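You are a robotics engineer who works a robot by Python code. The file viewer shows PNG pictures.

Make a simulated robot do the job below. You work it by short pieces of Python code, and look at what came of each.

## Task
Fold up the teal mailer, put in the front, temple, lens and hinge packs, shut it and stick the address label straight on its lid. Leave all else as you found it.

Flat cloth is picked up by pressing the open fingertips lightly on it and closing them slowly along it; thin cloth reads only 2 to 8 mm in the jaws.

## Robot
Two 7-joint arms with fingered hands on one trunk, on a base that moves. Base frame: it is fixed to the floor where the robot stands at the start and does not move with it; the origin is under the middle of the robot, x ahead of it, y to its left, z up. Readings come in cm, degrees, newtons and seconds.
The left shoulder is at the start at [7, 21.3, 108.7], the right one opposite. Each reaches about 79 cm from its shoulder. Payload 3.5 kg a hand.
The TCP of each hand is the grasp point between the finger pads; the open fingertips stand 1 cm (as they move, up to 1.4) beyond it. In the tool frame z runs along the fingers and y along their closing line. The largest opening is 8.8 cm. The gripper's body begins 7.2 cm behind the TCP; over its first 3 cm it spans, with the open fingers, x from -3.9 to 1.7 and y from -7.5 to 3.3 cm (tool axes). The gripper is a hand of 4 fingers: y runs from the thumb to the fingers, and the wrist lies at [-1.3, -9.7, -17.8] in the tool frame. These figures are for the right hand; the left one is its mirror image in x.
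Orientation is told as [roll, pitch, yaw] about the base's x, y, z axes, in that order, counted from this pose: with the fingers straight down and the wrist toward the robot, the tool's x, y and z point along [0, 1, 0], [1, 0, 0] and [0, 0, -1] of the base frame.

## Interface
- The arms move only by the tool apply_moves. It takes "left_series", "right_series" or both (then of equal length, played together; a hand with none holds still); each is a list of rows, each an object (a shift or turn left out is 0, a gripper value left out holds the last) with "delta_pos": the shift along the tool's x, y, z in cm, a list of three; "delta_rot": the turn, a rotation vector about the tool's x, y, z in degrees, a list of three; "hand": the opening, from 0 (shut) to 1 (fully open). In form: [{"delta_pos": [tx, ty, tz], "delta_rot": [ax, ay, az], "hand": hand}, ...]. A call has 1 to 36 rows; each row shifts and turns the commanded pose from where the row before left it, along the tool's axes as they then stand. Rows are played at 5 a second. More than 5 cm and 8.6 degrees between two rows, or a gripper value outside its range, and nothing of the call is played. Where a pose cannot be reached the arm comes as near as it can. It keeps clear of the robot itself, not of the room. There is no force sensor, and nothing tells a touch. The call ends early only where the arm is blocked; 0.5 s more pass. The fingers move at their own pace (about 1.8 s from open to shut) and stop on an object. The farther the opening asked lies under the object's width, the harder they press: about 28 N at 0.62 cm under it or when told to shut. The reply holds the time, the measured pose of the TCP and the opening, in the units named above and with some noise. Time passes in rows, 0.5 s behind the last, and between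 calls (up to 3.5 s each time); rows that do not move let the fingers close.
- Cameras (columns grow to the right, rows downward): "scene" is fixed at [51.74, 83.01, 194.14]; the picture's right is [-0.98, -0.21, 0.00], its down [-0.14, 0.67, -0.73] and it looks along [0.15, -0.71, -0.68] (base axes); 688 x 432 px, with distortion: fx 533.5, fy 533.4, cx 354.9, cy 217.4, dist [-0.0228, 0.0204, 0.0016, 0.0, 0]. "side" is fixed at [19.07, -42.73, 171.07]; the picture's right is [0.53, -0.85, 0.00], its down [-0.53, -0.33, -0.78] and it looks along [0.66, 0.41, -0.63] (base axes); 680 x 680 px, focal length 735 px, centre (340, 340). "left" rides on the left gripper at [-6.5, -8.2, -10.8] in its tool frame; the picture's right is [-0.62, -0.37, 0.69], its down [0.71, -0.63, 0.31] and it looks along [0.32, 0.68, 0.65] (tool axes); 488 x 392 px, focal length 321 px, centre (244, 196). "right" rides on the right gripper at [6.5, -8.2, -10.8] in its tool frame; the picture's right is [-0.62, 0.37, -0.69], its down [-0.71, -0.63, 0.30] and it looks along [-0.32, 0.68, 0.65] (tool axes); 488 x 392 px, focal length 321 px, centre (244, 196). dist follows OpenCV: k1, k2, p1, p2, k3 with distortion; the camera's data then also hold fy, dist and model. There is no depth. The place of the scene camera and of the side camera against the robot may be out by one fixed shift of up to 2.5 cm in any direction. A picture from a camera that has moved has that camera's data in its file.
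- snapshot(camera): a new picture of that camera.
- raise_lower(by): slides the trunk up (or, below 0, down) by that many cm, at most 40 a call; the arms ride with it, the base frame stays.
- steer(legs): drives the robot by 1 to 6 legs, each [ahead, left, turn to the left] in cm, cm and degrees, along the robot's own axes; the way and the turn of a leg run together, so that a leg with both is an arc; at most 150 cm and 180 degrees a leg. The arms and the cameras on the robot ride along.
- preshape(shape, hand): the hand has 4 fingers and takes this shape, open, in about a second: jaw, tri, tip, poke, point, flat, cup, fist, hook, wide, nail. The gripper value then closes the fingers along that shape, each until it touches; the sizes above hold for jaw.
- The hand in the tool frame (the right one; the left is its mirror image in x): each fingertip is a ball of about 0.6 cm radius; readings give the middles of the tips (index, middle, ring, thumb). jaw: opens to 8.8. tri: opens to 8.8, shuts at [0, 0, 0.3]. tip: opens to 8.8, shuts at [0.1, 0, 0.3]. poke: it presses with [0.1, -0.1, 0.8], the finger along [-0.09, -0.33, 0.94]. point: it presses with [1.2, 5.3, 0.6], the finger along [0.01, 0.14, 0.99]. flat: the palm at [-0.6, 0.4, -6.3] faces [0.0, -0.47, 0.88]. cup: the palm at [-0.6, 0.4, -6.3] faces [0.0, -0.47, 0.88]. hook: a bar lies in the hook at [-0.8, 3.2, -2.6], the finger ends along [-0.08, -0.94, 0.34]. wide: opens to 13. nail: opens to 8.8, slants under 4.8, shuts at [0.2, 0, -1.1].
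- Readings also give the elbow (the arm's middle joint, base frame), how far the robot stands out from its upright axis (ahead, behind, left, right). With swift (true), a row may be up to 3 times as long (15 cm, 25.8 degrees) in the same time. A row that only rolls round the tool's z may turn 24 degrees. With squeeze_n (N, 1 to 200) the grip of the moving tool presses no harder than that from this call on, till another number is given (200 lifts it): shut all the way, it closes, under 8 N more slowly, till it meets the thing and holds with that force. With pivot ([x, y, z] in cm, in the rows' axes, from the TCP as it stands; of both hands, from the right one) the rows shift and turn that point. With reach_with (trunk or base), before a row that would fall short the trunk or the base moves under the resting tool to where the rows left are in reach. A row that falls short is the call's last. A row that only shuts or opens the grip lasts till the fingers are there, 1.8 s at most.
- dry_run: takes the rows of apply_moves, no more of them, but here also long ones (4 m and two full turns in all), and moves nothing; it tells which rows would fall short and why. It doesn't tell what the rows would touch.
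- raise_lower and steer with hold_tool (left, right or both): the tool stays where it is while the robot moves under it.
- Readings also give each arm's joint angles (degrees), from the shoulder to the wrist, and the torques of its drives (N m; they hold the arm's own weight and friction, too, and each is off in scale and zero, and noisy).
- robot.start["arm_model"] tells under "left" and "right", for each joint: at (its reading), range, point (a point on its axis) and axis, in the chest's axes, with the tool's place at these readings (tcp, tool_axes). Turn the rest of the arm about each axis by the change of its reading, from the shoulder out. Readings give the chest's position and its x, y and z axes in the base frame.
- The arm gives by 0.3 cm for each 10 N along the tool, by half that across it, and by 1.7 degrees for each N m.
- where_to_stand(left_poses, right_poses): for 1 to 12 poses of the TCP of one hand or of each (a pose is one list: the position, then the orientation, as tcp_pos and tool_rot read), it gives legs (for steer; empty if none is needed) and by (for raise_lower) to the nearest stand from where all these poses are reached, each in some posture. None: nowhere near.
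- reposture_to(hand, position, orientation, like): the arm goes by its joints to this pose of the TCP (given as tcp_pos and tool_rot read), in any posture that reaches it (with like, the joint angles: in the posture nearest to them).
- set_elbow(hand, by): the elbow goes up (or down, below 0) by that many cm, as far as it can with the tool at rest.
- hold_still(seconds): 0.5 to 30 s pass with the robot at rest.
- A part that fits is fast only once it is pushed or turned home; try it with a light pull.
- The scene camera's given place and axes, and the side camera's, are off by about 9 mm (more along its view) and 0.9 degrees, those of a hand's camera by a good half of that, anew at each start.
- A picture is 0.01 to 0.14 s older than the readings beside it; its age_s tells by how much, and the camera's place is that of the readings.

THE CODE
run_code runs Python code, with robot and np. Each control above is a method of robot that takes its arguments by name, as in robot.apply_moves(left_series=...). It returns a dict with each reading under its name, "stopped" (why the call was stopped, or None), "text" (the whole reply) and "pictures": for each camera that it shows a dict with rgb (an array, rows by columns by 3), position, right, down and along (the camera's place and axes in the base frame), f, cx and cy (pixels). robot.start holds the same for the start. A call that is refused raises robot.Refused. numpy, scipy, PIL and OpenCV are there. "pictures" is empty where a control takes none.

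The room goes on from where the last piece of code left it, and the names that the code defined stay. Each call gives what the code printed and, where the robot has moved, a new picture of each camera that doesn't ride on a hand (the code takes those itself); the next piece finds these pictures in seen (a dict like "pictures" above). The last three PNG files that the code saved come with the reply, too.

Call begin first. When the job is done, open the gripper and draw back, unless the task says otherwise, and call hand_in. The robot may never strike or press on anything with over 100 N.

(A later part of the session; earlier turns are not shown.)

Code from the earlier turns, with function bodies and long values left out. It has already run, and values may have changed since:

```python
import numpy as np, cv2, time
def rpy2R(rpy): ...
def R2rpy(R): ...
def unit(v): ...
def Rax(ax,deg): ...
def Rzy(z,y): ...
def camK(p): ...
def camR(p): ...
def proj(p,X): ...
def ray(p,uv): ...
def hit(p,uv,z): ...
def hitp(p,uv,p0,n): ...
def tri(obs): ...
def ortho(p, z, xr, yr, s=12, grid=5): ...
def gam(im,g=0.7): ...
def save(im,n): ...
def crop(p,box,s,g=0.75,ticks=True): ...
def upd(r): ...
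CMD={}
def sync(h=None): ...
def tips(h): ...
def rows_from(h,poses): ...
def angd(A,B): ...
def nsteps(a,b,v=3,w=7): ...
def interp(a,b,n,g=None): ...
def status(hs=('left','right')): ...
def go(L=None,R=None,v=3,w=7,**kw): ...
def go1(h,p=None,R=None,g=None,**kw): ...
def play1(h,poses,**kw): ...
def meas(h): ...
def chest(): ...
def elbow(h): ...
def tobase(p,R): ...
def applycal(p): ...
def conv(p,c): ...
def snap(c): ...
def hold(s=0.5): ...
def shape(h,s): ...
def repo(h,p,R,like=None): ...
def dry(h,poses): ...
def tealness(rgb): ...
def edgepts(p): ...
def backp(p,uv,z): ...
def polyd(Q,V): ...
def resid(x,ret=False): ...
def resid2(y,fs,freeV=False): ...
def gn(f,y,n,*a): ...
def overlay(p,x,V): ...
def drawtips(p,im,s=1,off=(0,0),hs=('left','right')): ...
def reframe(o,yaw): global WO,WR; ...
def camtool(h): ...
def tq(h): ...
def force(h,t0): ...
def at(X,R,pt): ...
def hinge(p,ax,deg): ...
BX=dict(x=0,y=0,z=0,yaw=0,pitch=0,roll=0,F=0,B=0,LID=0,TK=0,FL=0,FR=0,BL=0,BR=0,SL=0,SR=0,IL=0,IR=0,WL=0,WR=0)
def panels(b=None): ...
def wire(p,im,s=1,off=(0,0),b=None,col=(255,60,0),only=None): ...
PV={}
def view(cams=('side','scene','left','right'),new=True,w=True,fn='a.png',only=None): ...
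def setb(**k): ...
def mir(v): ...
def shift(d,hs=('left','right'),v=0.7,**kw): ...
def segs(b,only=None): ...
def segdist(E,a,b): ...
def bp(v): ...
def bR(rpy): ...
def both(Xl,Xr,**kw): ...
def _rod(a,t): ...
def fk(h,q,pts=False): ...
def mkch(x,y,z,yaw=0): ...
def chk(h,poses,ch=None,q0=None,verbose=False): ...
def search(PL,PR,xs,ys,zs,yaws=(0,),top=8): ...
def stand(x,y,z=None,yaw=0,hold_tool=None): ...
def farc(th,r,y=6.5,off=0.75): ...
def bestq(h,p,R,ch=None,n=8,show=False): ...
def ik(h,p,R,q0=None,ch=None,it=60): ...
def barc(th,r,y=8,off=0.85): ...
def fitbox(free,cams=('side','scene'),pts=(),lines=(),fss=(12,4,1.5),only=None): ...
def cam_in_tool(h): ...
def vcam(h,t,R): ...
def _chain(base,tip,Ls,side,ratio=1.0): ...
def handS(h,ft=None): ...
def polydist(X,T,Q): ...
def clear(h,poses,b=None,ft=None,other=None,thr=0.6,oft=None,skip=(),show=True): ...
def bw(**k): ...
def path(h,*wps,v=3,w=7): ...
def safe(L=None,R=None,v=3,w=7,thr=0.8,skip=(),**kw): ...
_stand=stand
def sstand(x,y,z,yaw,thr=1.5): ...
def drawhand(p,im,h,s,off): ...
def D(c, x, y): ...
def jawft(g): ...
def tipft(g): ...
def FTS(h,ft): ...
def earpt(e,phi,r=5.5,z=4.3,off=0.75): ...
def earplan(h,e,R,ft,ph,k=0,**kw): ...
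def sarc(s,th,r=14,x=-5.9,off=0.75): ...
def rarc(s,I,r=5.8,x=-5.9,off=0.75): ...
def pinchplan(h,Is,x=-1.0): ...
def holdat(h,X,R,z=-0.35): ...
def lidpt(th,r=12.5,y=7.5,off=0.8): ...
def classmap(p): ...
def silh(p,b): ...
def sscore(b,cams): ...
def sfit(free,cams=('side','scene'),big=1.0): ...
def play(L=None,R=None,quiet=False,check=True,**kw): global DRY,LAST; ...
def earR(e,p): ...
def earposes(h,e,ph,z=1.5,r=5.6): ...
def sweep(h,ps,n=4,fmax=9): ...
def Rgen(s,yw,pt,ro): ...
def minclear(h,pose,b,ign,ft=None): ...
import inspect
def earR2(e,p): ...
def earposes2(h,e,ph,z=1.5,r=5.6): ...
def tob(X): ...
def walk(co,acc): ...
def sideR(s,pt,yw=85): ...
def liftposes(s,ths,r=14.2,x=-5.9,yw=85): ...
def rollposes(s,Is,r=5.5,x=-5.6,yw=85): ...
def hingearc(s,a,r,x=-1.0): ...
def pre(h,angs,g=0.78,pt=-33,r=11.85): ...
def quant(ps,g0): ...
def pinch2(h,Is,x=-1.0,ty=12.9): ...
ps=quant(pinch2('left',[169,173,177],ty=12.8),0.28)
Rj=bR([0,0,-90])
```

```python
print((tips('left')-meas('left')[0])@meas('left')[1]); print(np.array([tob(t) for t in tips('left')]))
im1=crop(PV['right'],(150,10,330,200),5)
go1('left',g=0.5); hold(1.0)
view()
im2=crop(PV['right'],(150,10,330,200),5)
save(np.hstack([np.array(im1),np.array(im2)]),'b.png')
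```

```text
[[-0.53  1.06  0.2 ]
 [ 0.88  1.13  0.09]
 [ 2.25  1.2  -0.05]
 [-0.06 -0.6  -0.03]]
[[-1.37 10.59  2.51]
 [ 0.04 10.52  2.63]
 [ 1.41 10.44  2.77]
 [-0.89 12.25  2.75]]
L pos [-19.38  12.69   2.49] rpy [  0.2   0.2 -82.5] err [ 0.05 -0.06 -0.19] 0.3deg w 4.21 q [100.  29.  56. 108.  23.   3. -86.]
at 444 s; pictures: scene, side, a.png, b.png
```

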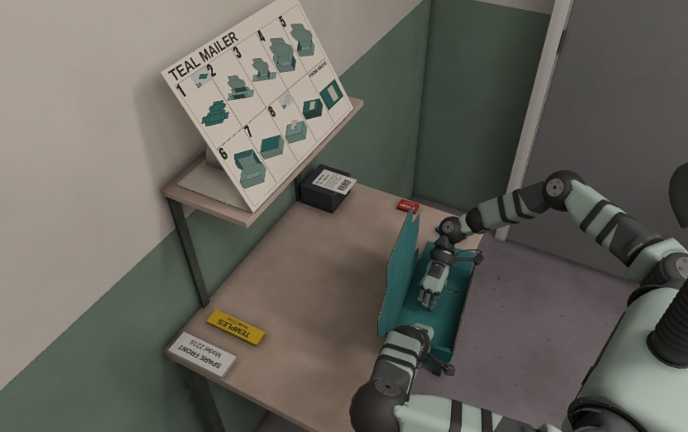

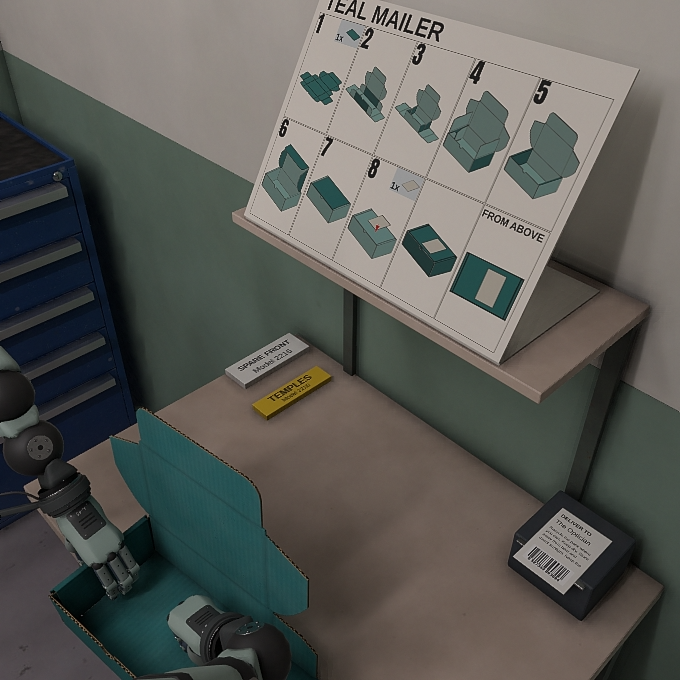

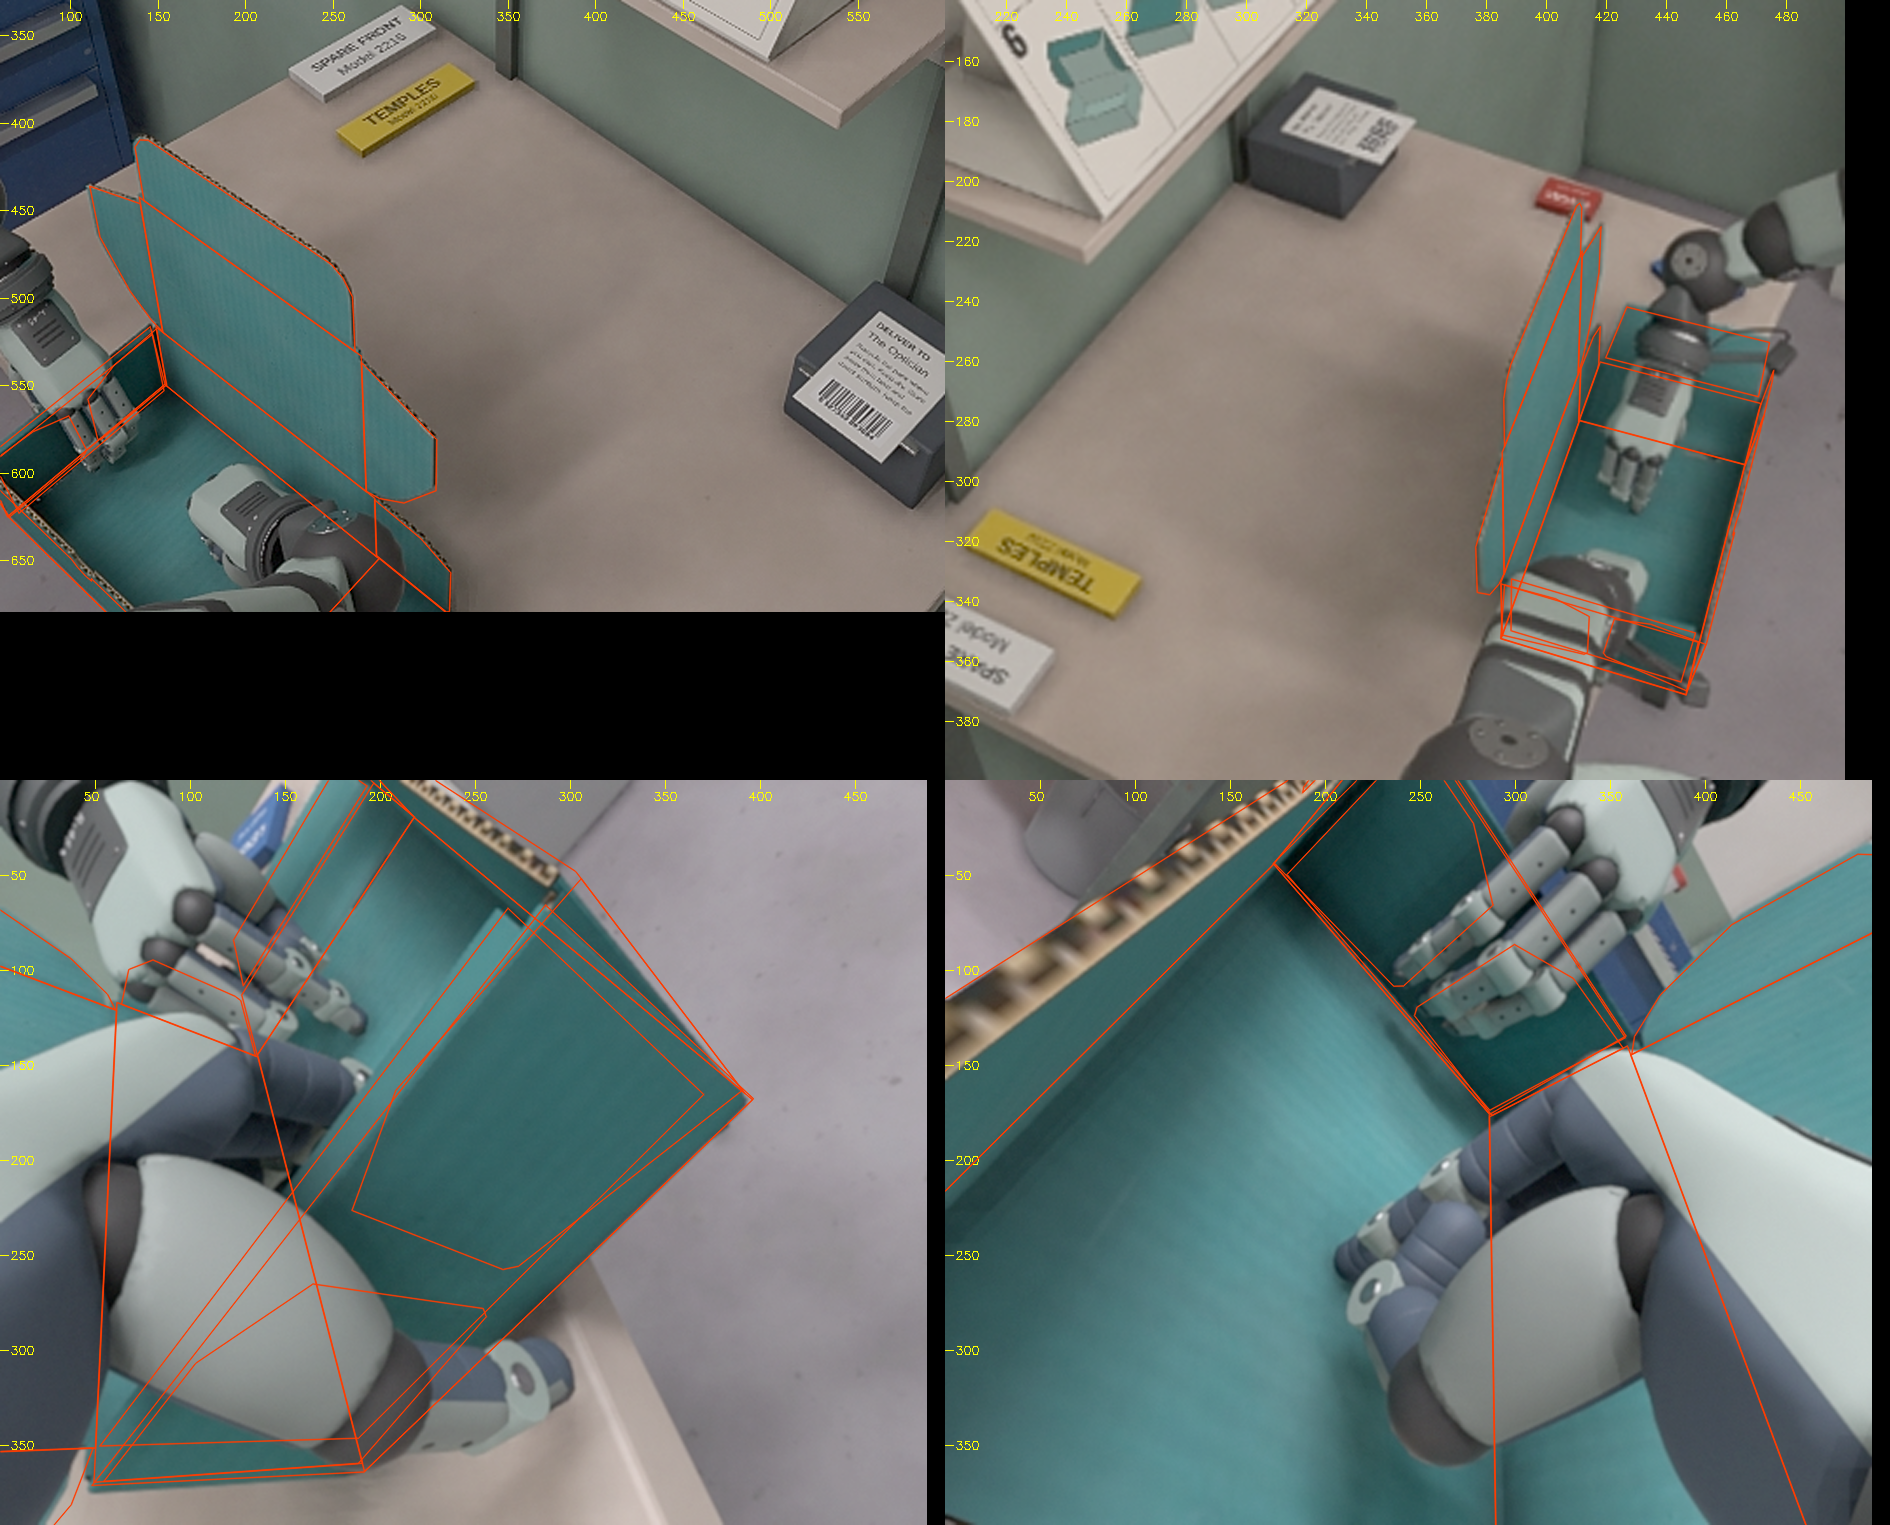

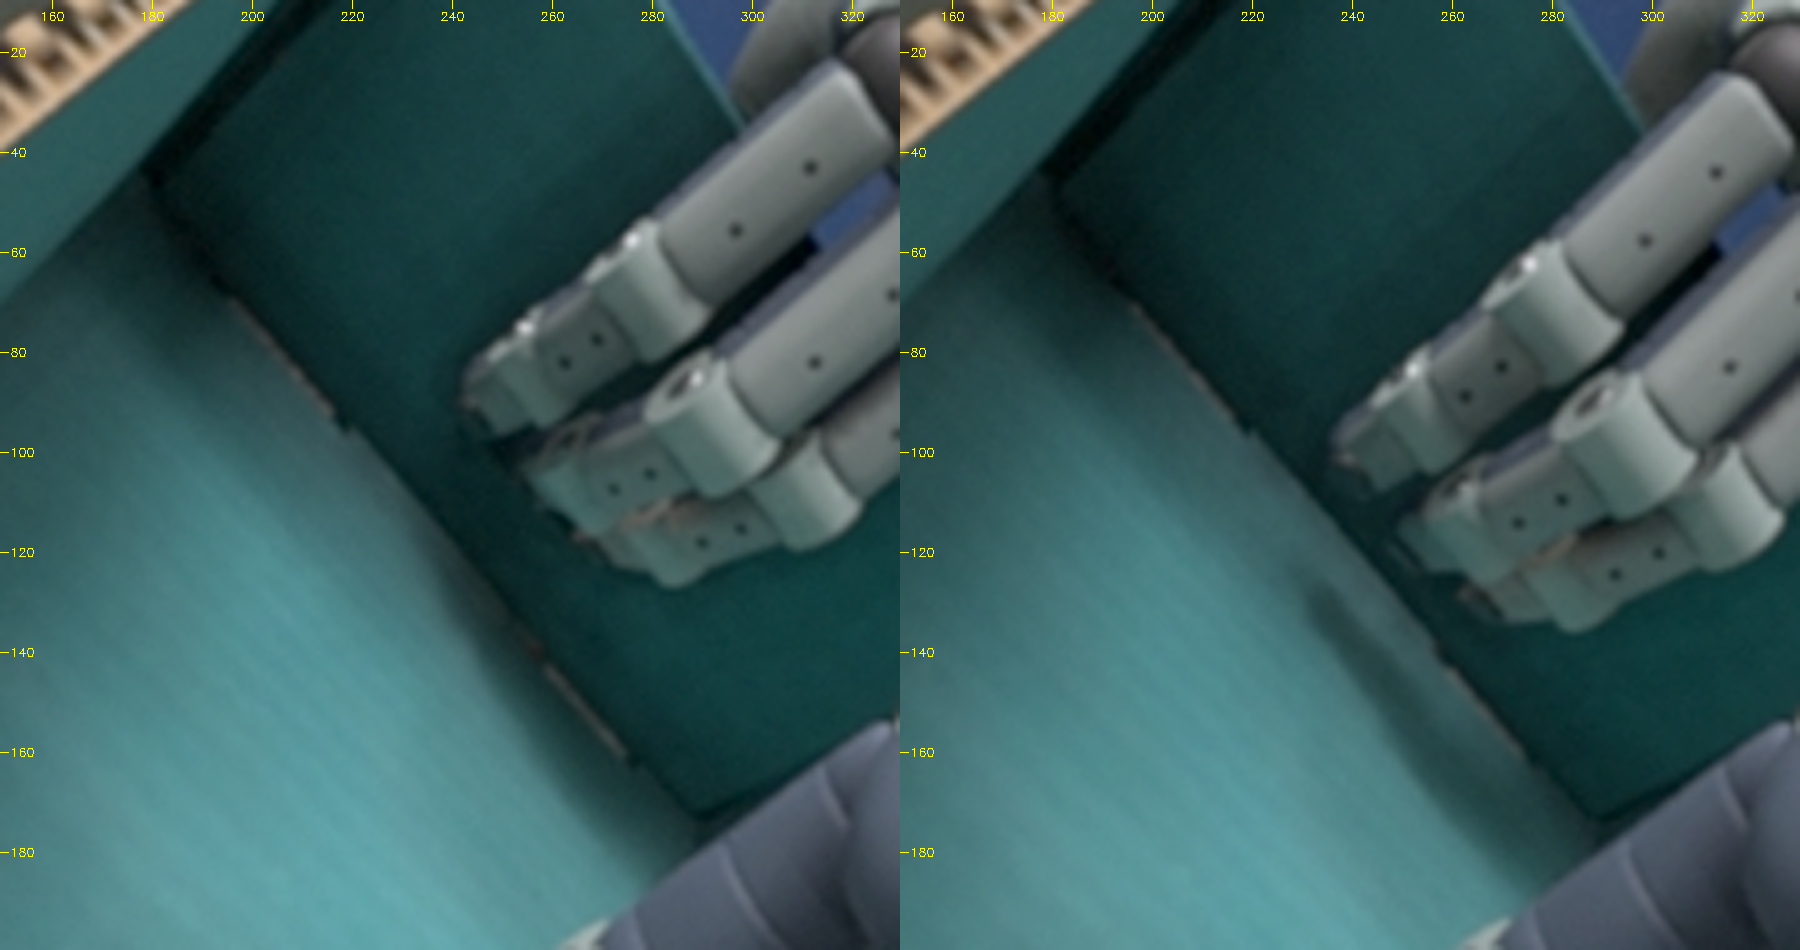

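```python
setb(F=88,B=87.3,FL=90,BL=90,SL=90,IL=180)
Pl=FTS('left','poke')[0]; ftp=FTS('left','poke')
CMDs=dict(CMD); CMD['right']=(CMD['right'][0]+[0,-40,20],CMD['right'][1])
res=[]
for X in [(x,y) for x in(0,1,2) for y in(-1,0,1,2,3,4)]:
    best=None
    for yw in(50,60,70,82,90,100):
        for pt in(-14,-10):
            Rh=bR([0,pt,-yw]); ps=(at(bp([X[0],X[1],0.65]),Rh,Pl),Rh)
            m=minclear('left',ps,BX,lambda k:k[0] in('base','table') or k[0].startswith('hand'),ft=ftp)
            if pt==-14 and(best is None or m[0]>best[0]): best=(round(float(m[0]),1),yw,pt,m[1])
            if yw==82 and pt==-14: m82=(round(float(m[0]),1),m[1])
    print(X,best,'| 82:',m82)
CMD.update(CMDs)
```

```text
(0, -1) (2.1, 60, -14, ('IL', 'flange')) | 82: (0.7, ('F', 'cam'))
(0, 0) (2.0, 50, -14, ('F', 'flange')) | 82: (0.7, ('F', 'cam'))
(0, 1) (1.5, 50, -14, ('IL', 'flange')) | 82: (0.6, ('SL', 'cam'))
(0, 2) (1.2, 50, -14, ('IL', 'flange')) | 82: (0.7, ('SL', 'cam'))
(0, 3) (1.1, 50, -14, ('IL', 'flange')) | 82: (1.1, ('SL', 'flange'))
(0, 4) (1.4, 82, -14, ('SL', 'flange')) | 82: (1.4, ('SL', 'flange'))
(1, -1) (2.5, 50, -14, ('IL', 'flange')) | 82: (0.8, ('F', 'cam'))
(1, 0) (2.0, 50, -14, ('IL', 'flange')) | 82: (0.5, ('IL', 'cam'))
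(1, 1) (1.5, 50, -14, ('IL', 'flange')) | 82: (0.5, ('SL', 'cam'))
(1, 2) (1.2, 50, -14, ('IL', 'flange')) | 82: (0.6, ('SL', 'cam'))
(1, 3) (1.1, 50, -14, ('IL', 'flange')) | 82: (1.1, ('SL', 'cam'))
(1, 4) (1.4, 82, -14, ('SL', 'flange')) | 82: (1.4, ('SL', 'flange'))
(2, -1) (1.9, 50, -14, ('F', 'cam')) | 82: (0.9, ('IL', 'cam'))
(2, 0) (1.9, 50, -14, ('F', 'cam')) | 82: (0.5, ('IL', 'cam'))
(2, 1) (1.5, 50, -14, ('IL', 'flange')) | 82: (0.5, ('SL', 'cam'))
(2, 2) (1.2, 50, -14, ('IL', 'flange')) | 82: (0.6, ('SL', 'cam'))
(2, 3) (1.1, 50, -14, ('IL', 'flange')) | 82: (1.1, ('SL', 'cam'))
(2, 4) (1.4, 82, -14, ('SL', 'flange')) | 82: (1.4, ('SL', 'flange'))
at 444 s; pictures: none, as the robot has not moved
```

```python
go1('left',at(bp([-1,11.5,2.6]),Rj,[0,0,0.25]),Rj,0.0,v=0.3,squeeze_n=20); hold(0.5)
pr,HR=CMD['right']
safe(R=[(pr+[0,0,3],HR,None),(pr+[0,-4,10],HR,None),(np.array([-20,-16,14.]),rpy2R([0,-12,75]),None)],thr=-0.5)
clear('right',[CMD['right']],thr=5)
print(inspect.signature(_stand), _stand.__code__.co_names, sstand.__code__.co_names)
# box pose relative to the left hand
def boxrel(h):
    p_,R_=meas(h)[:2]; return (R_.T@(np.array([BX['x'],BX['y'],0])-p_), R_.T@Rax([0,0,1],BX['yaw']))
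def handfor(h,x,y,yaw):
    p_,R_=CMD[h]; dR=Rax([0,0,1],yaw-BX['yaw']); return np.array([x,y,0])+dR@(p_-np.array([BX['x'],BX['y'],0])),dR@R_
pL,RL=handfor('left',-16.9,8,-8)
ps=path('left',(pL,RL,None),v=0.8,w=1.8); print(len(ps),chk('left',ps))
view()
```

```text
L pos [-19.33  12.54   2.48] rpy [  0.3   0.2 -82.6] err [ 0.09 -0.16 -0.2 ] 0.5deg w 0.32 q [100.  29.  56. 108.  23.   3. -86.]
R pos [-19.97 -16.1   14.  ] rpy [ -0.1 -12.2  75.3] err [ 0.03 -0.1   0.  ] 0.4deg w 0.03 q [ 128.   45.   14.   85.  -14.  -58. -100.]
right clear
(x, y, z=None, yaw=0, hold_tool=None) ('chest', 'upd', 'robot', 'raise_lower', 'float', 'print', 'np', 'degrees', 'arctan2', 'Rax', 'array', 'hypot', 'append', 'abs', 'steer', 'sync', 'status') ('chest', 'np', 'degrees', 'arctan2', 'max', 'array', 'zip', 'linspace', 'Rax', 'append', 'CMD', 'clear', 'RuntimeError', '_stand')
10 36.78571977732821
at 449 s; pictures: scene, side, a.png
```

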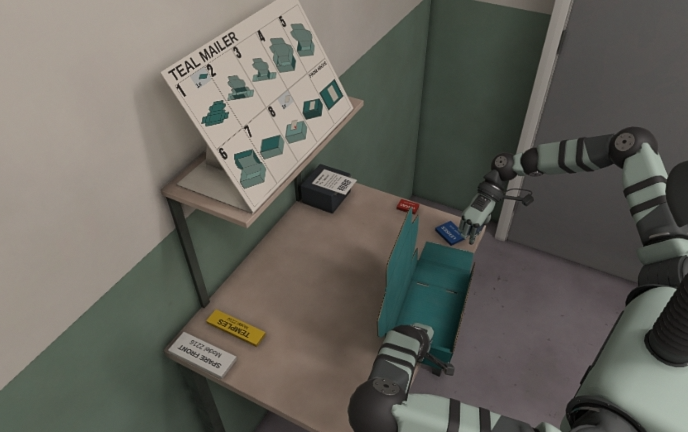

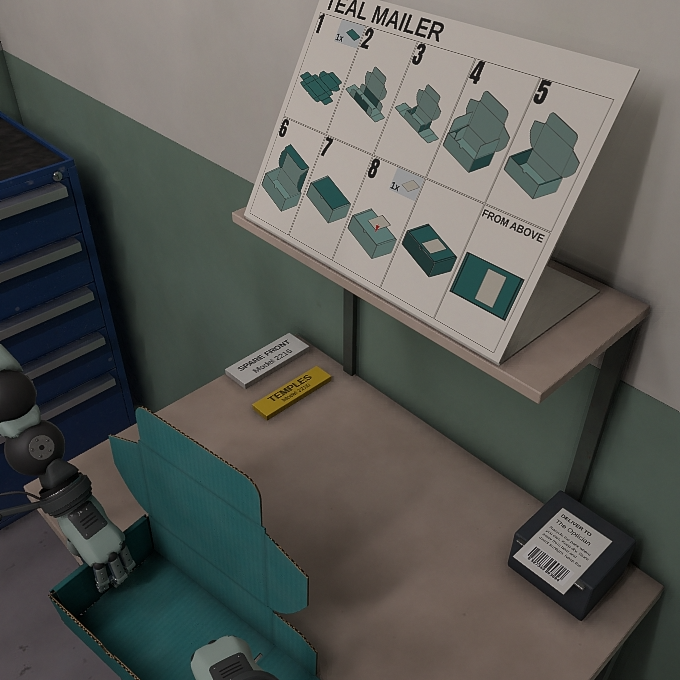

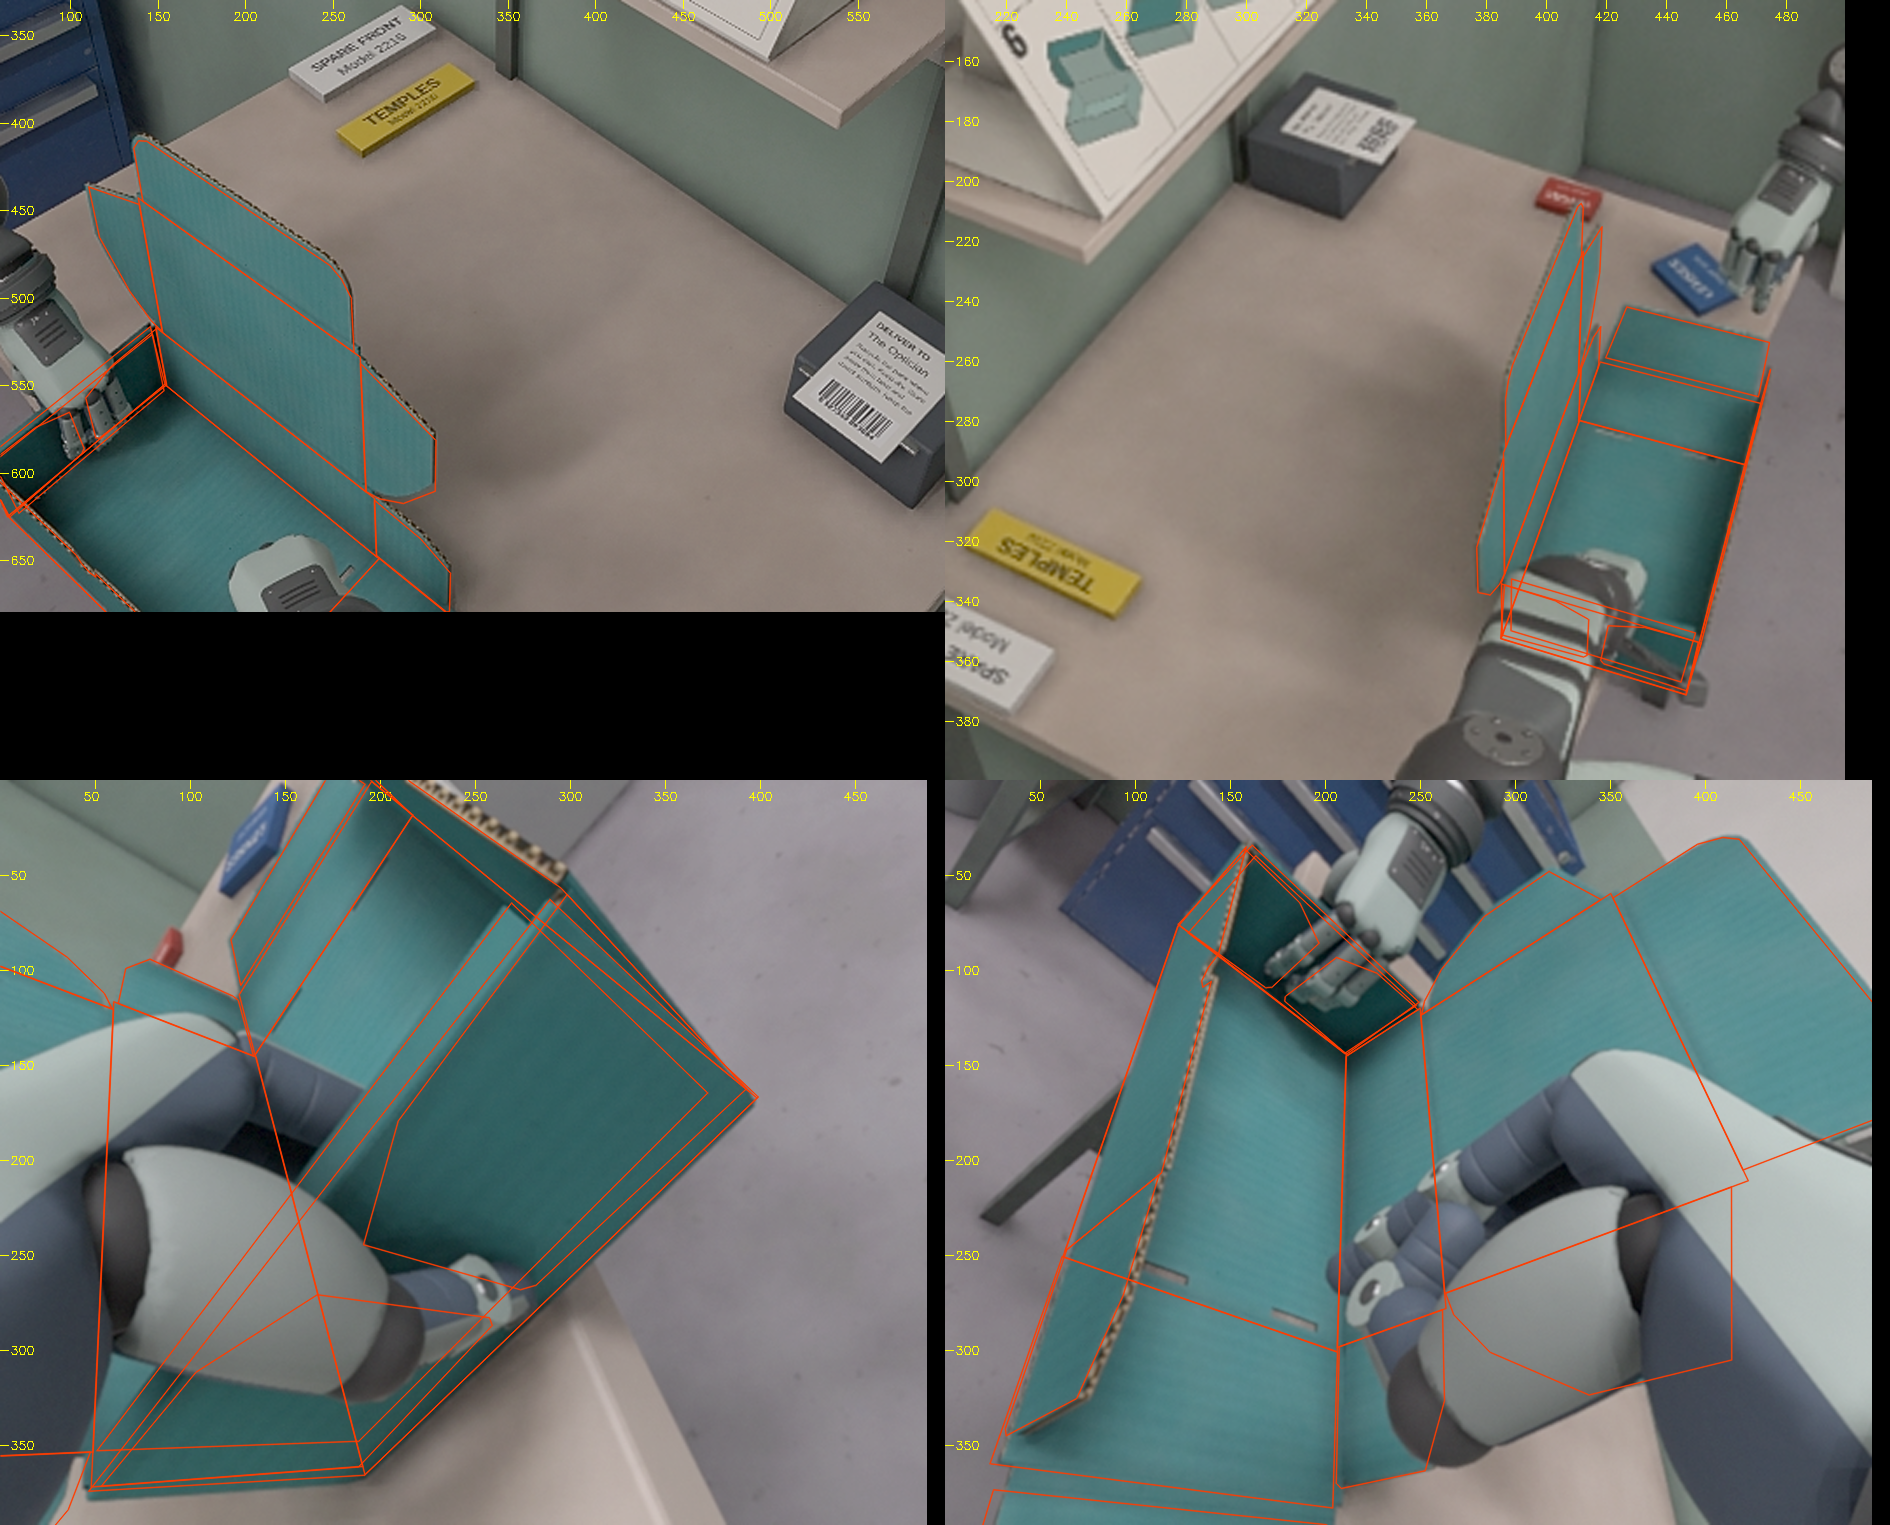

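```python
ps=path('left',(pL+[0,0,0.1],RL,None),v=0.6,w=1.2)
play1('left',ps,squeeze_n=12)
setb(x=-16.9,y=8,yaw=-8); view(); sfit(['x','y','yaw','B']); view(new=False)
```

```text
L pos [-16.38  19.4    2.94] rpy [ -0.1   0.5 -98.1] err [-0.09 -0.12  0.16] 0.5deg w 0.33 q [ 104.   36.   49.  100.   21.  -18. -106.]
{'x': -15.3, 'y': 8.13, 'yaw': -0.1, 'B': 86.85}
at 453 s; pictures: scene, side, a.png
```

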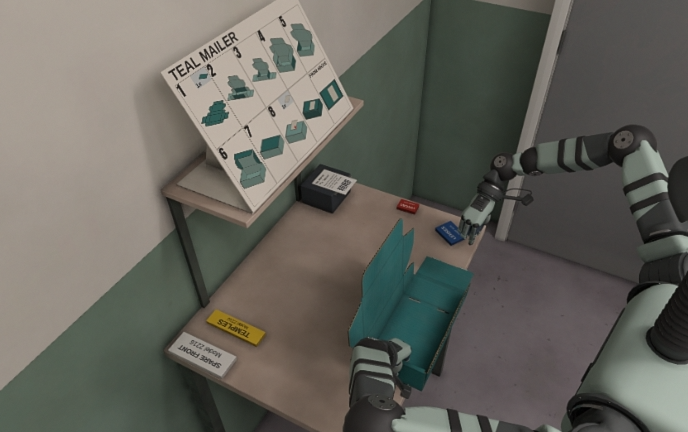

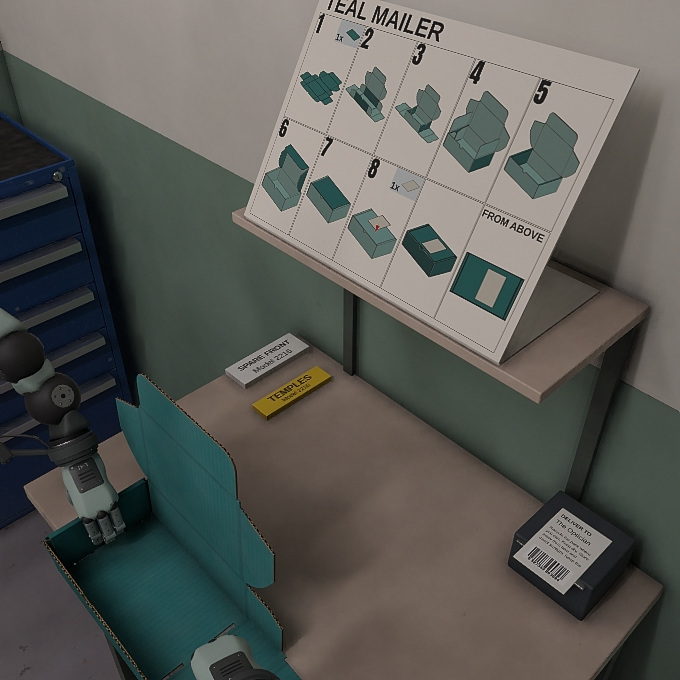

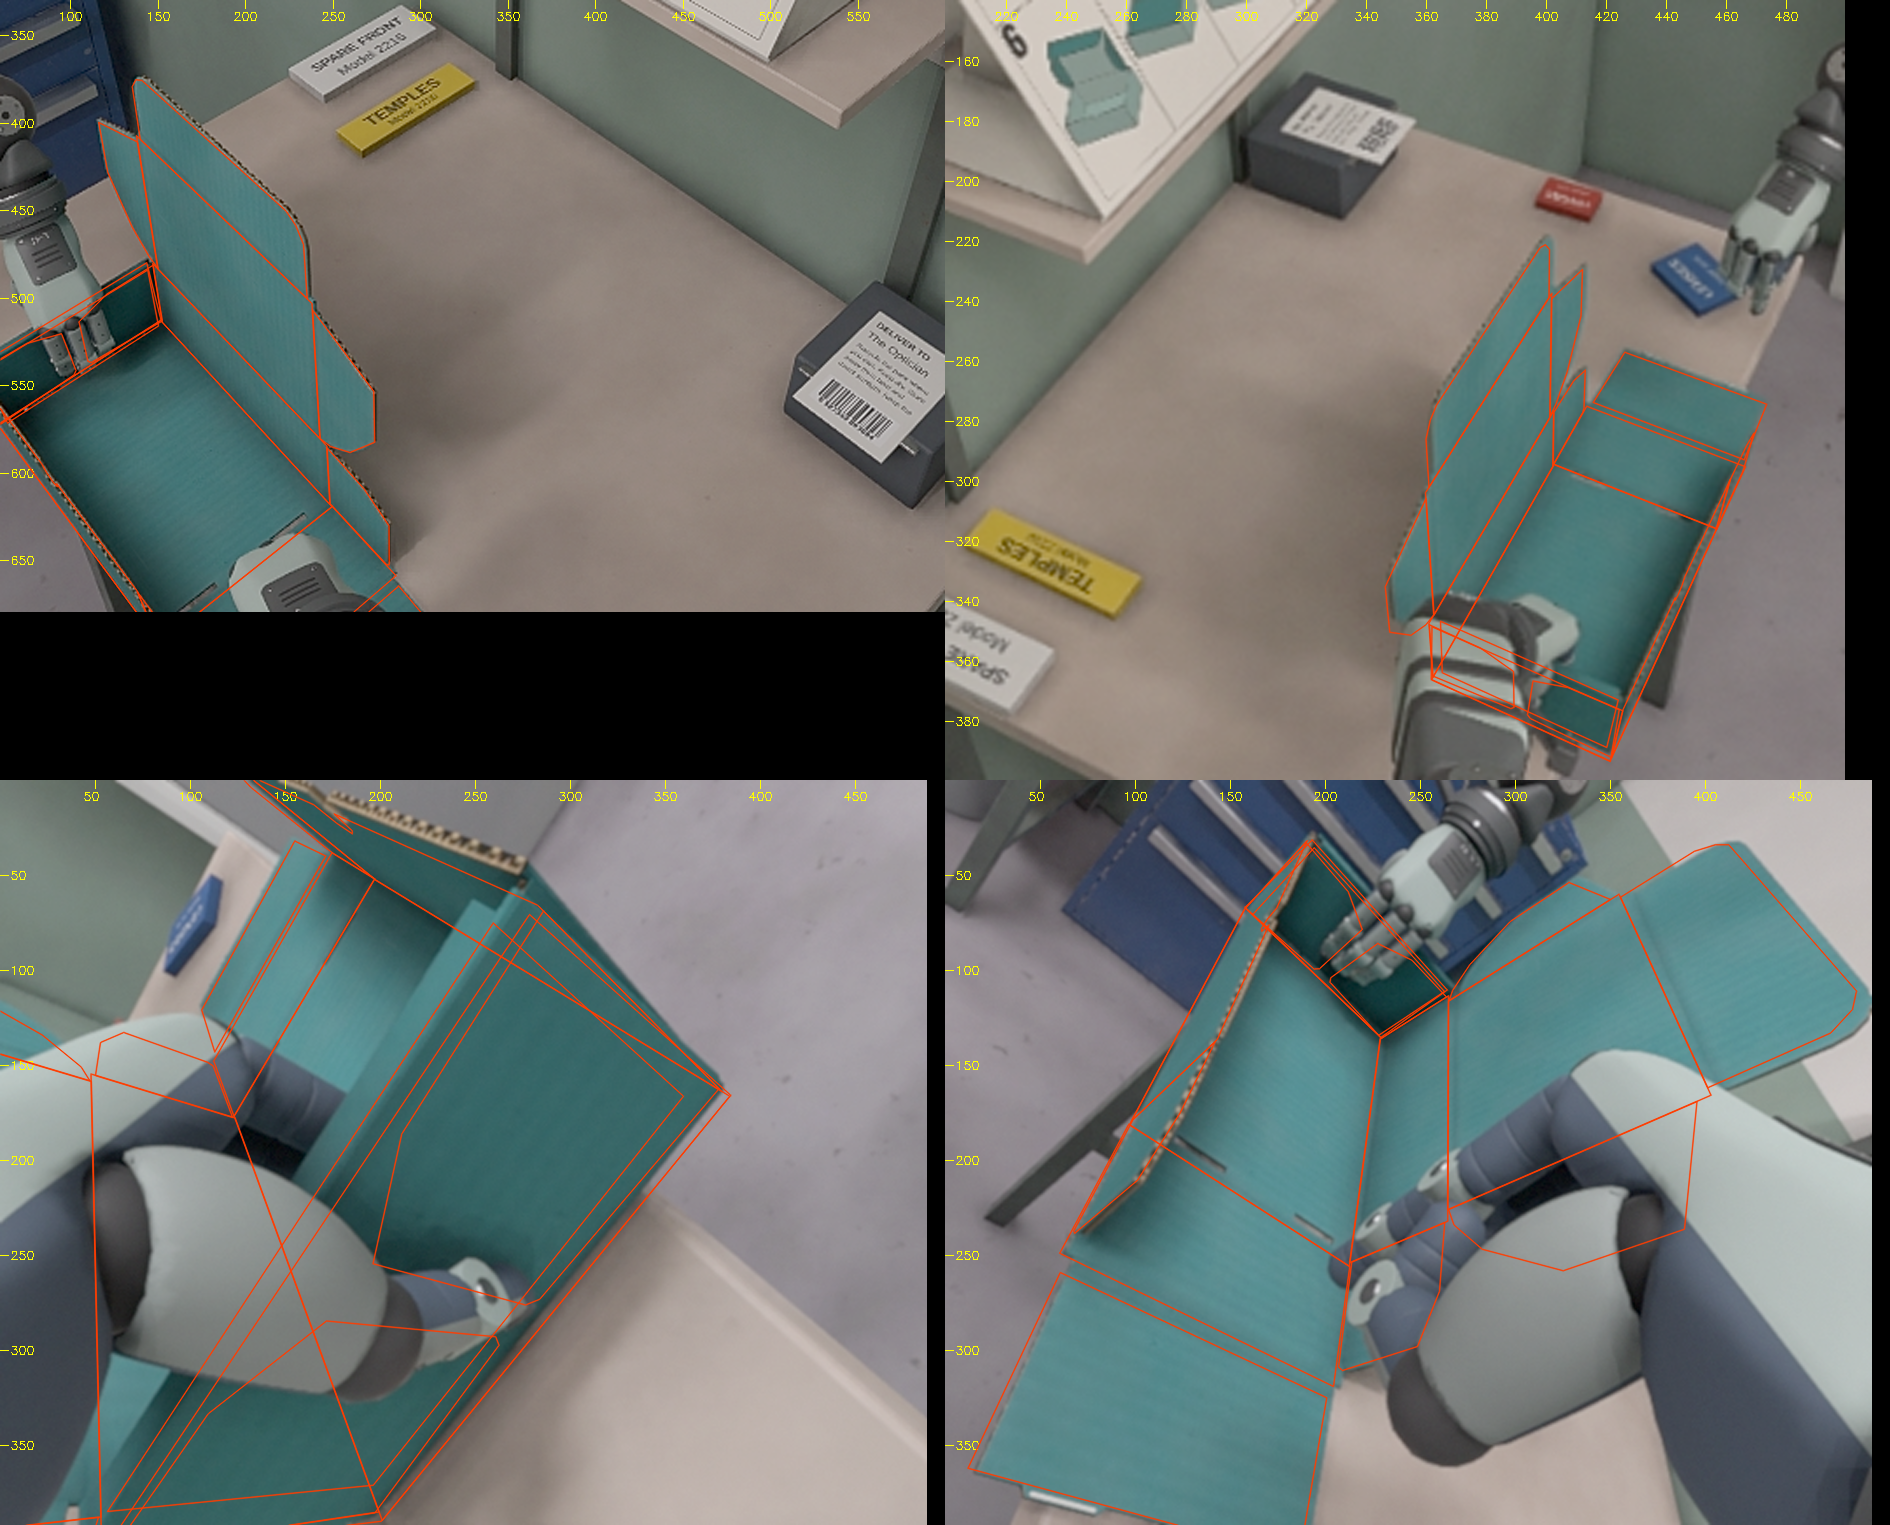

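```python
pc,Rc=CMD['left']
play1('left',path('left',(pc+[-0.3,0,-0.25],Rax([0,0,1],-7)@Rc,None),v=0.6,w=1.0))
go1('left',g=0.45); hold(0.5)
setb(x=-16.8,yaw=-6); view(); sfit(['x','y','yaw','B']); view(new=False)
```

```text
L pos [-16.52  19.47   2.65] rpy [   0.1    0.1 -105. ] err [ 0.07 -0.06  0.12] 0.1deg w 0.37 q [ 104.   34.   48.   98.   20.  -23. -112.]
L pos [-16.5   19.48   2.66] rpy [   0.1    0.1 -105.1] err [ 0.09 -0.05  0.13] 0.2deg w 3.63 q [ 104.   34.   48.   98.   20.  -23. -112.]
{'x': -16.56, 'y': 8.22, 'yaw': -6.4, 'B': 87.6}
at 457 s; pictures: scene, side, a.png
```

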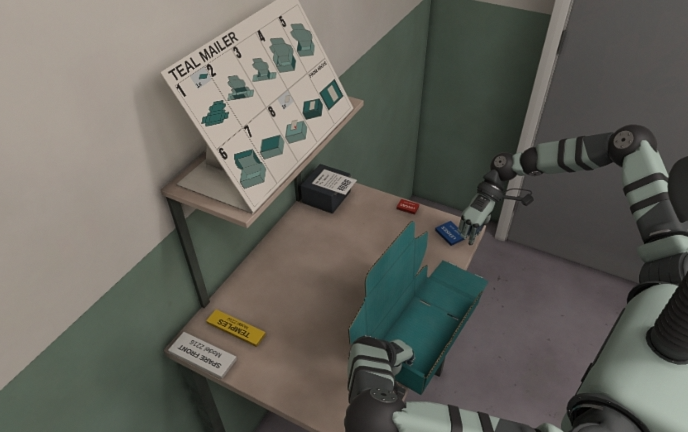

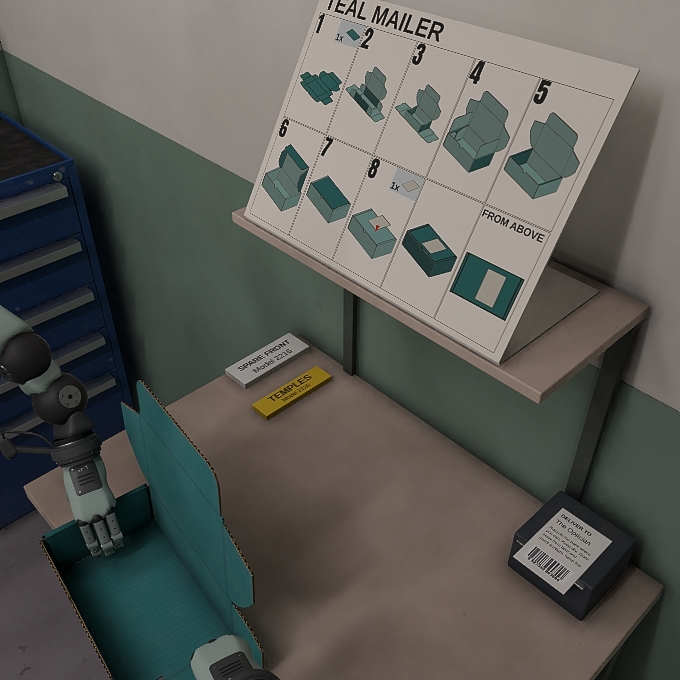

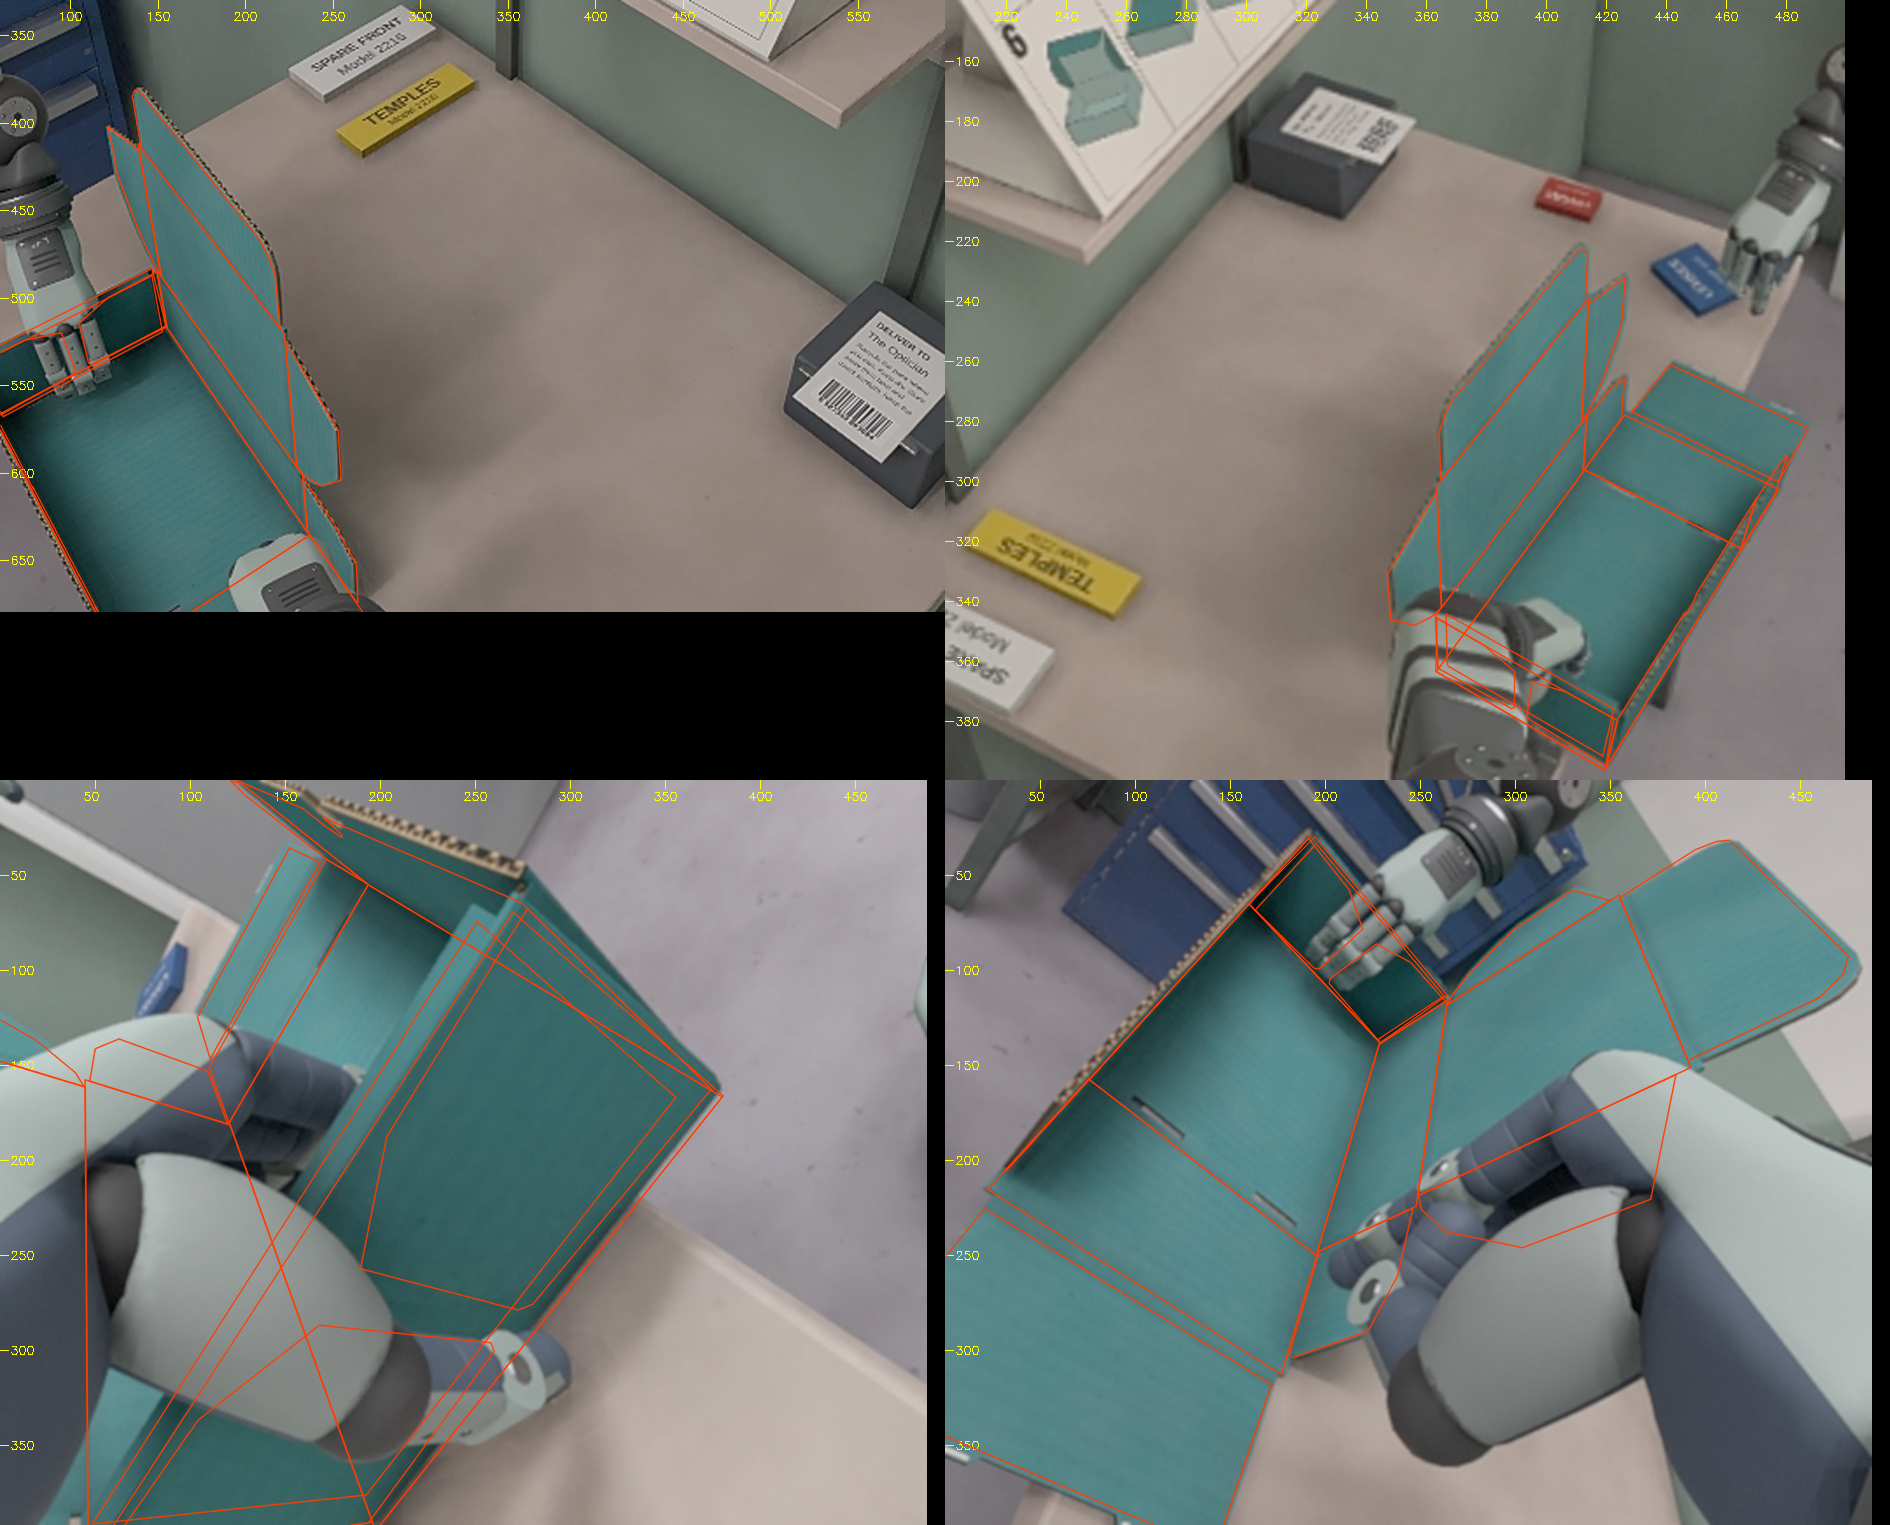

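```python
pc,Rc=CMD['left']
safe(L=[(pc+[0,0,8],Rc,None),(pc+[-3,0,13],rpy2R([0,-10,-95]),None)],thr=0.3,v=2)
shape('left','poke')
pr,HR=CMD['right']
safe(R=[(np.array([-28,-18,14.]),rpy2R([0,-12,60]),None)])
sstand(-63.3,-10.4,35.5,12)
view()
```

```text
L pos [-19.57  19.5   15.6 ] rpy [  0.1  -9.9 -94.9] err [ 0.02 -0.03  0.07] 0.2deg w 3.63 q [117.  51.  56. 117.  24. -21. -97.]
R pos [-27.87 -17.9   13.99] rpy [ -0.4 -12.1  60.1] err [ 0.13  0.1  -0.01] 0.4deg w 0.03 q [ 153.   56.   -9.  108.   -7.  -41. -104.]
chest [-63.57 -10.17  35.4 ]
L pos [-23.55   6.57  16.12] rpy [  0.1  -9.9 -71.7] err [0. 0. 0.] 0.0deg w 0.0 q [117.  50.  56. 117.  24. -21. -97.]
R pos [-16.35 -30.85  14.65] rpy [ -0.2 -12.1  83.6] err [0. 0. 0.] 0.0deg w 0.03 q [ 153.   55.   -9.  108.   -7.  -41. -104.]
at 466 s; pictures: scene, side, a.png
```

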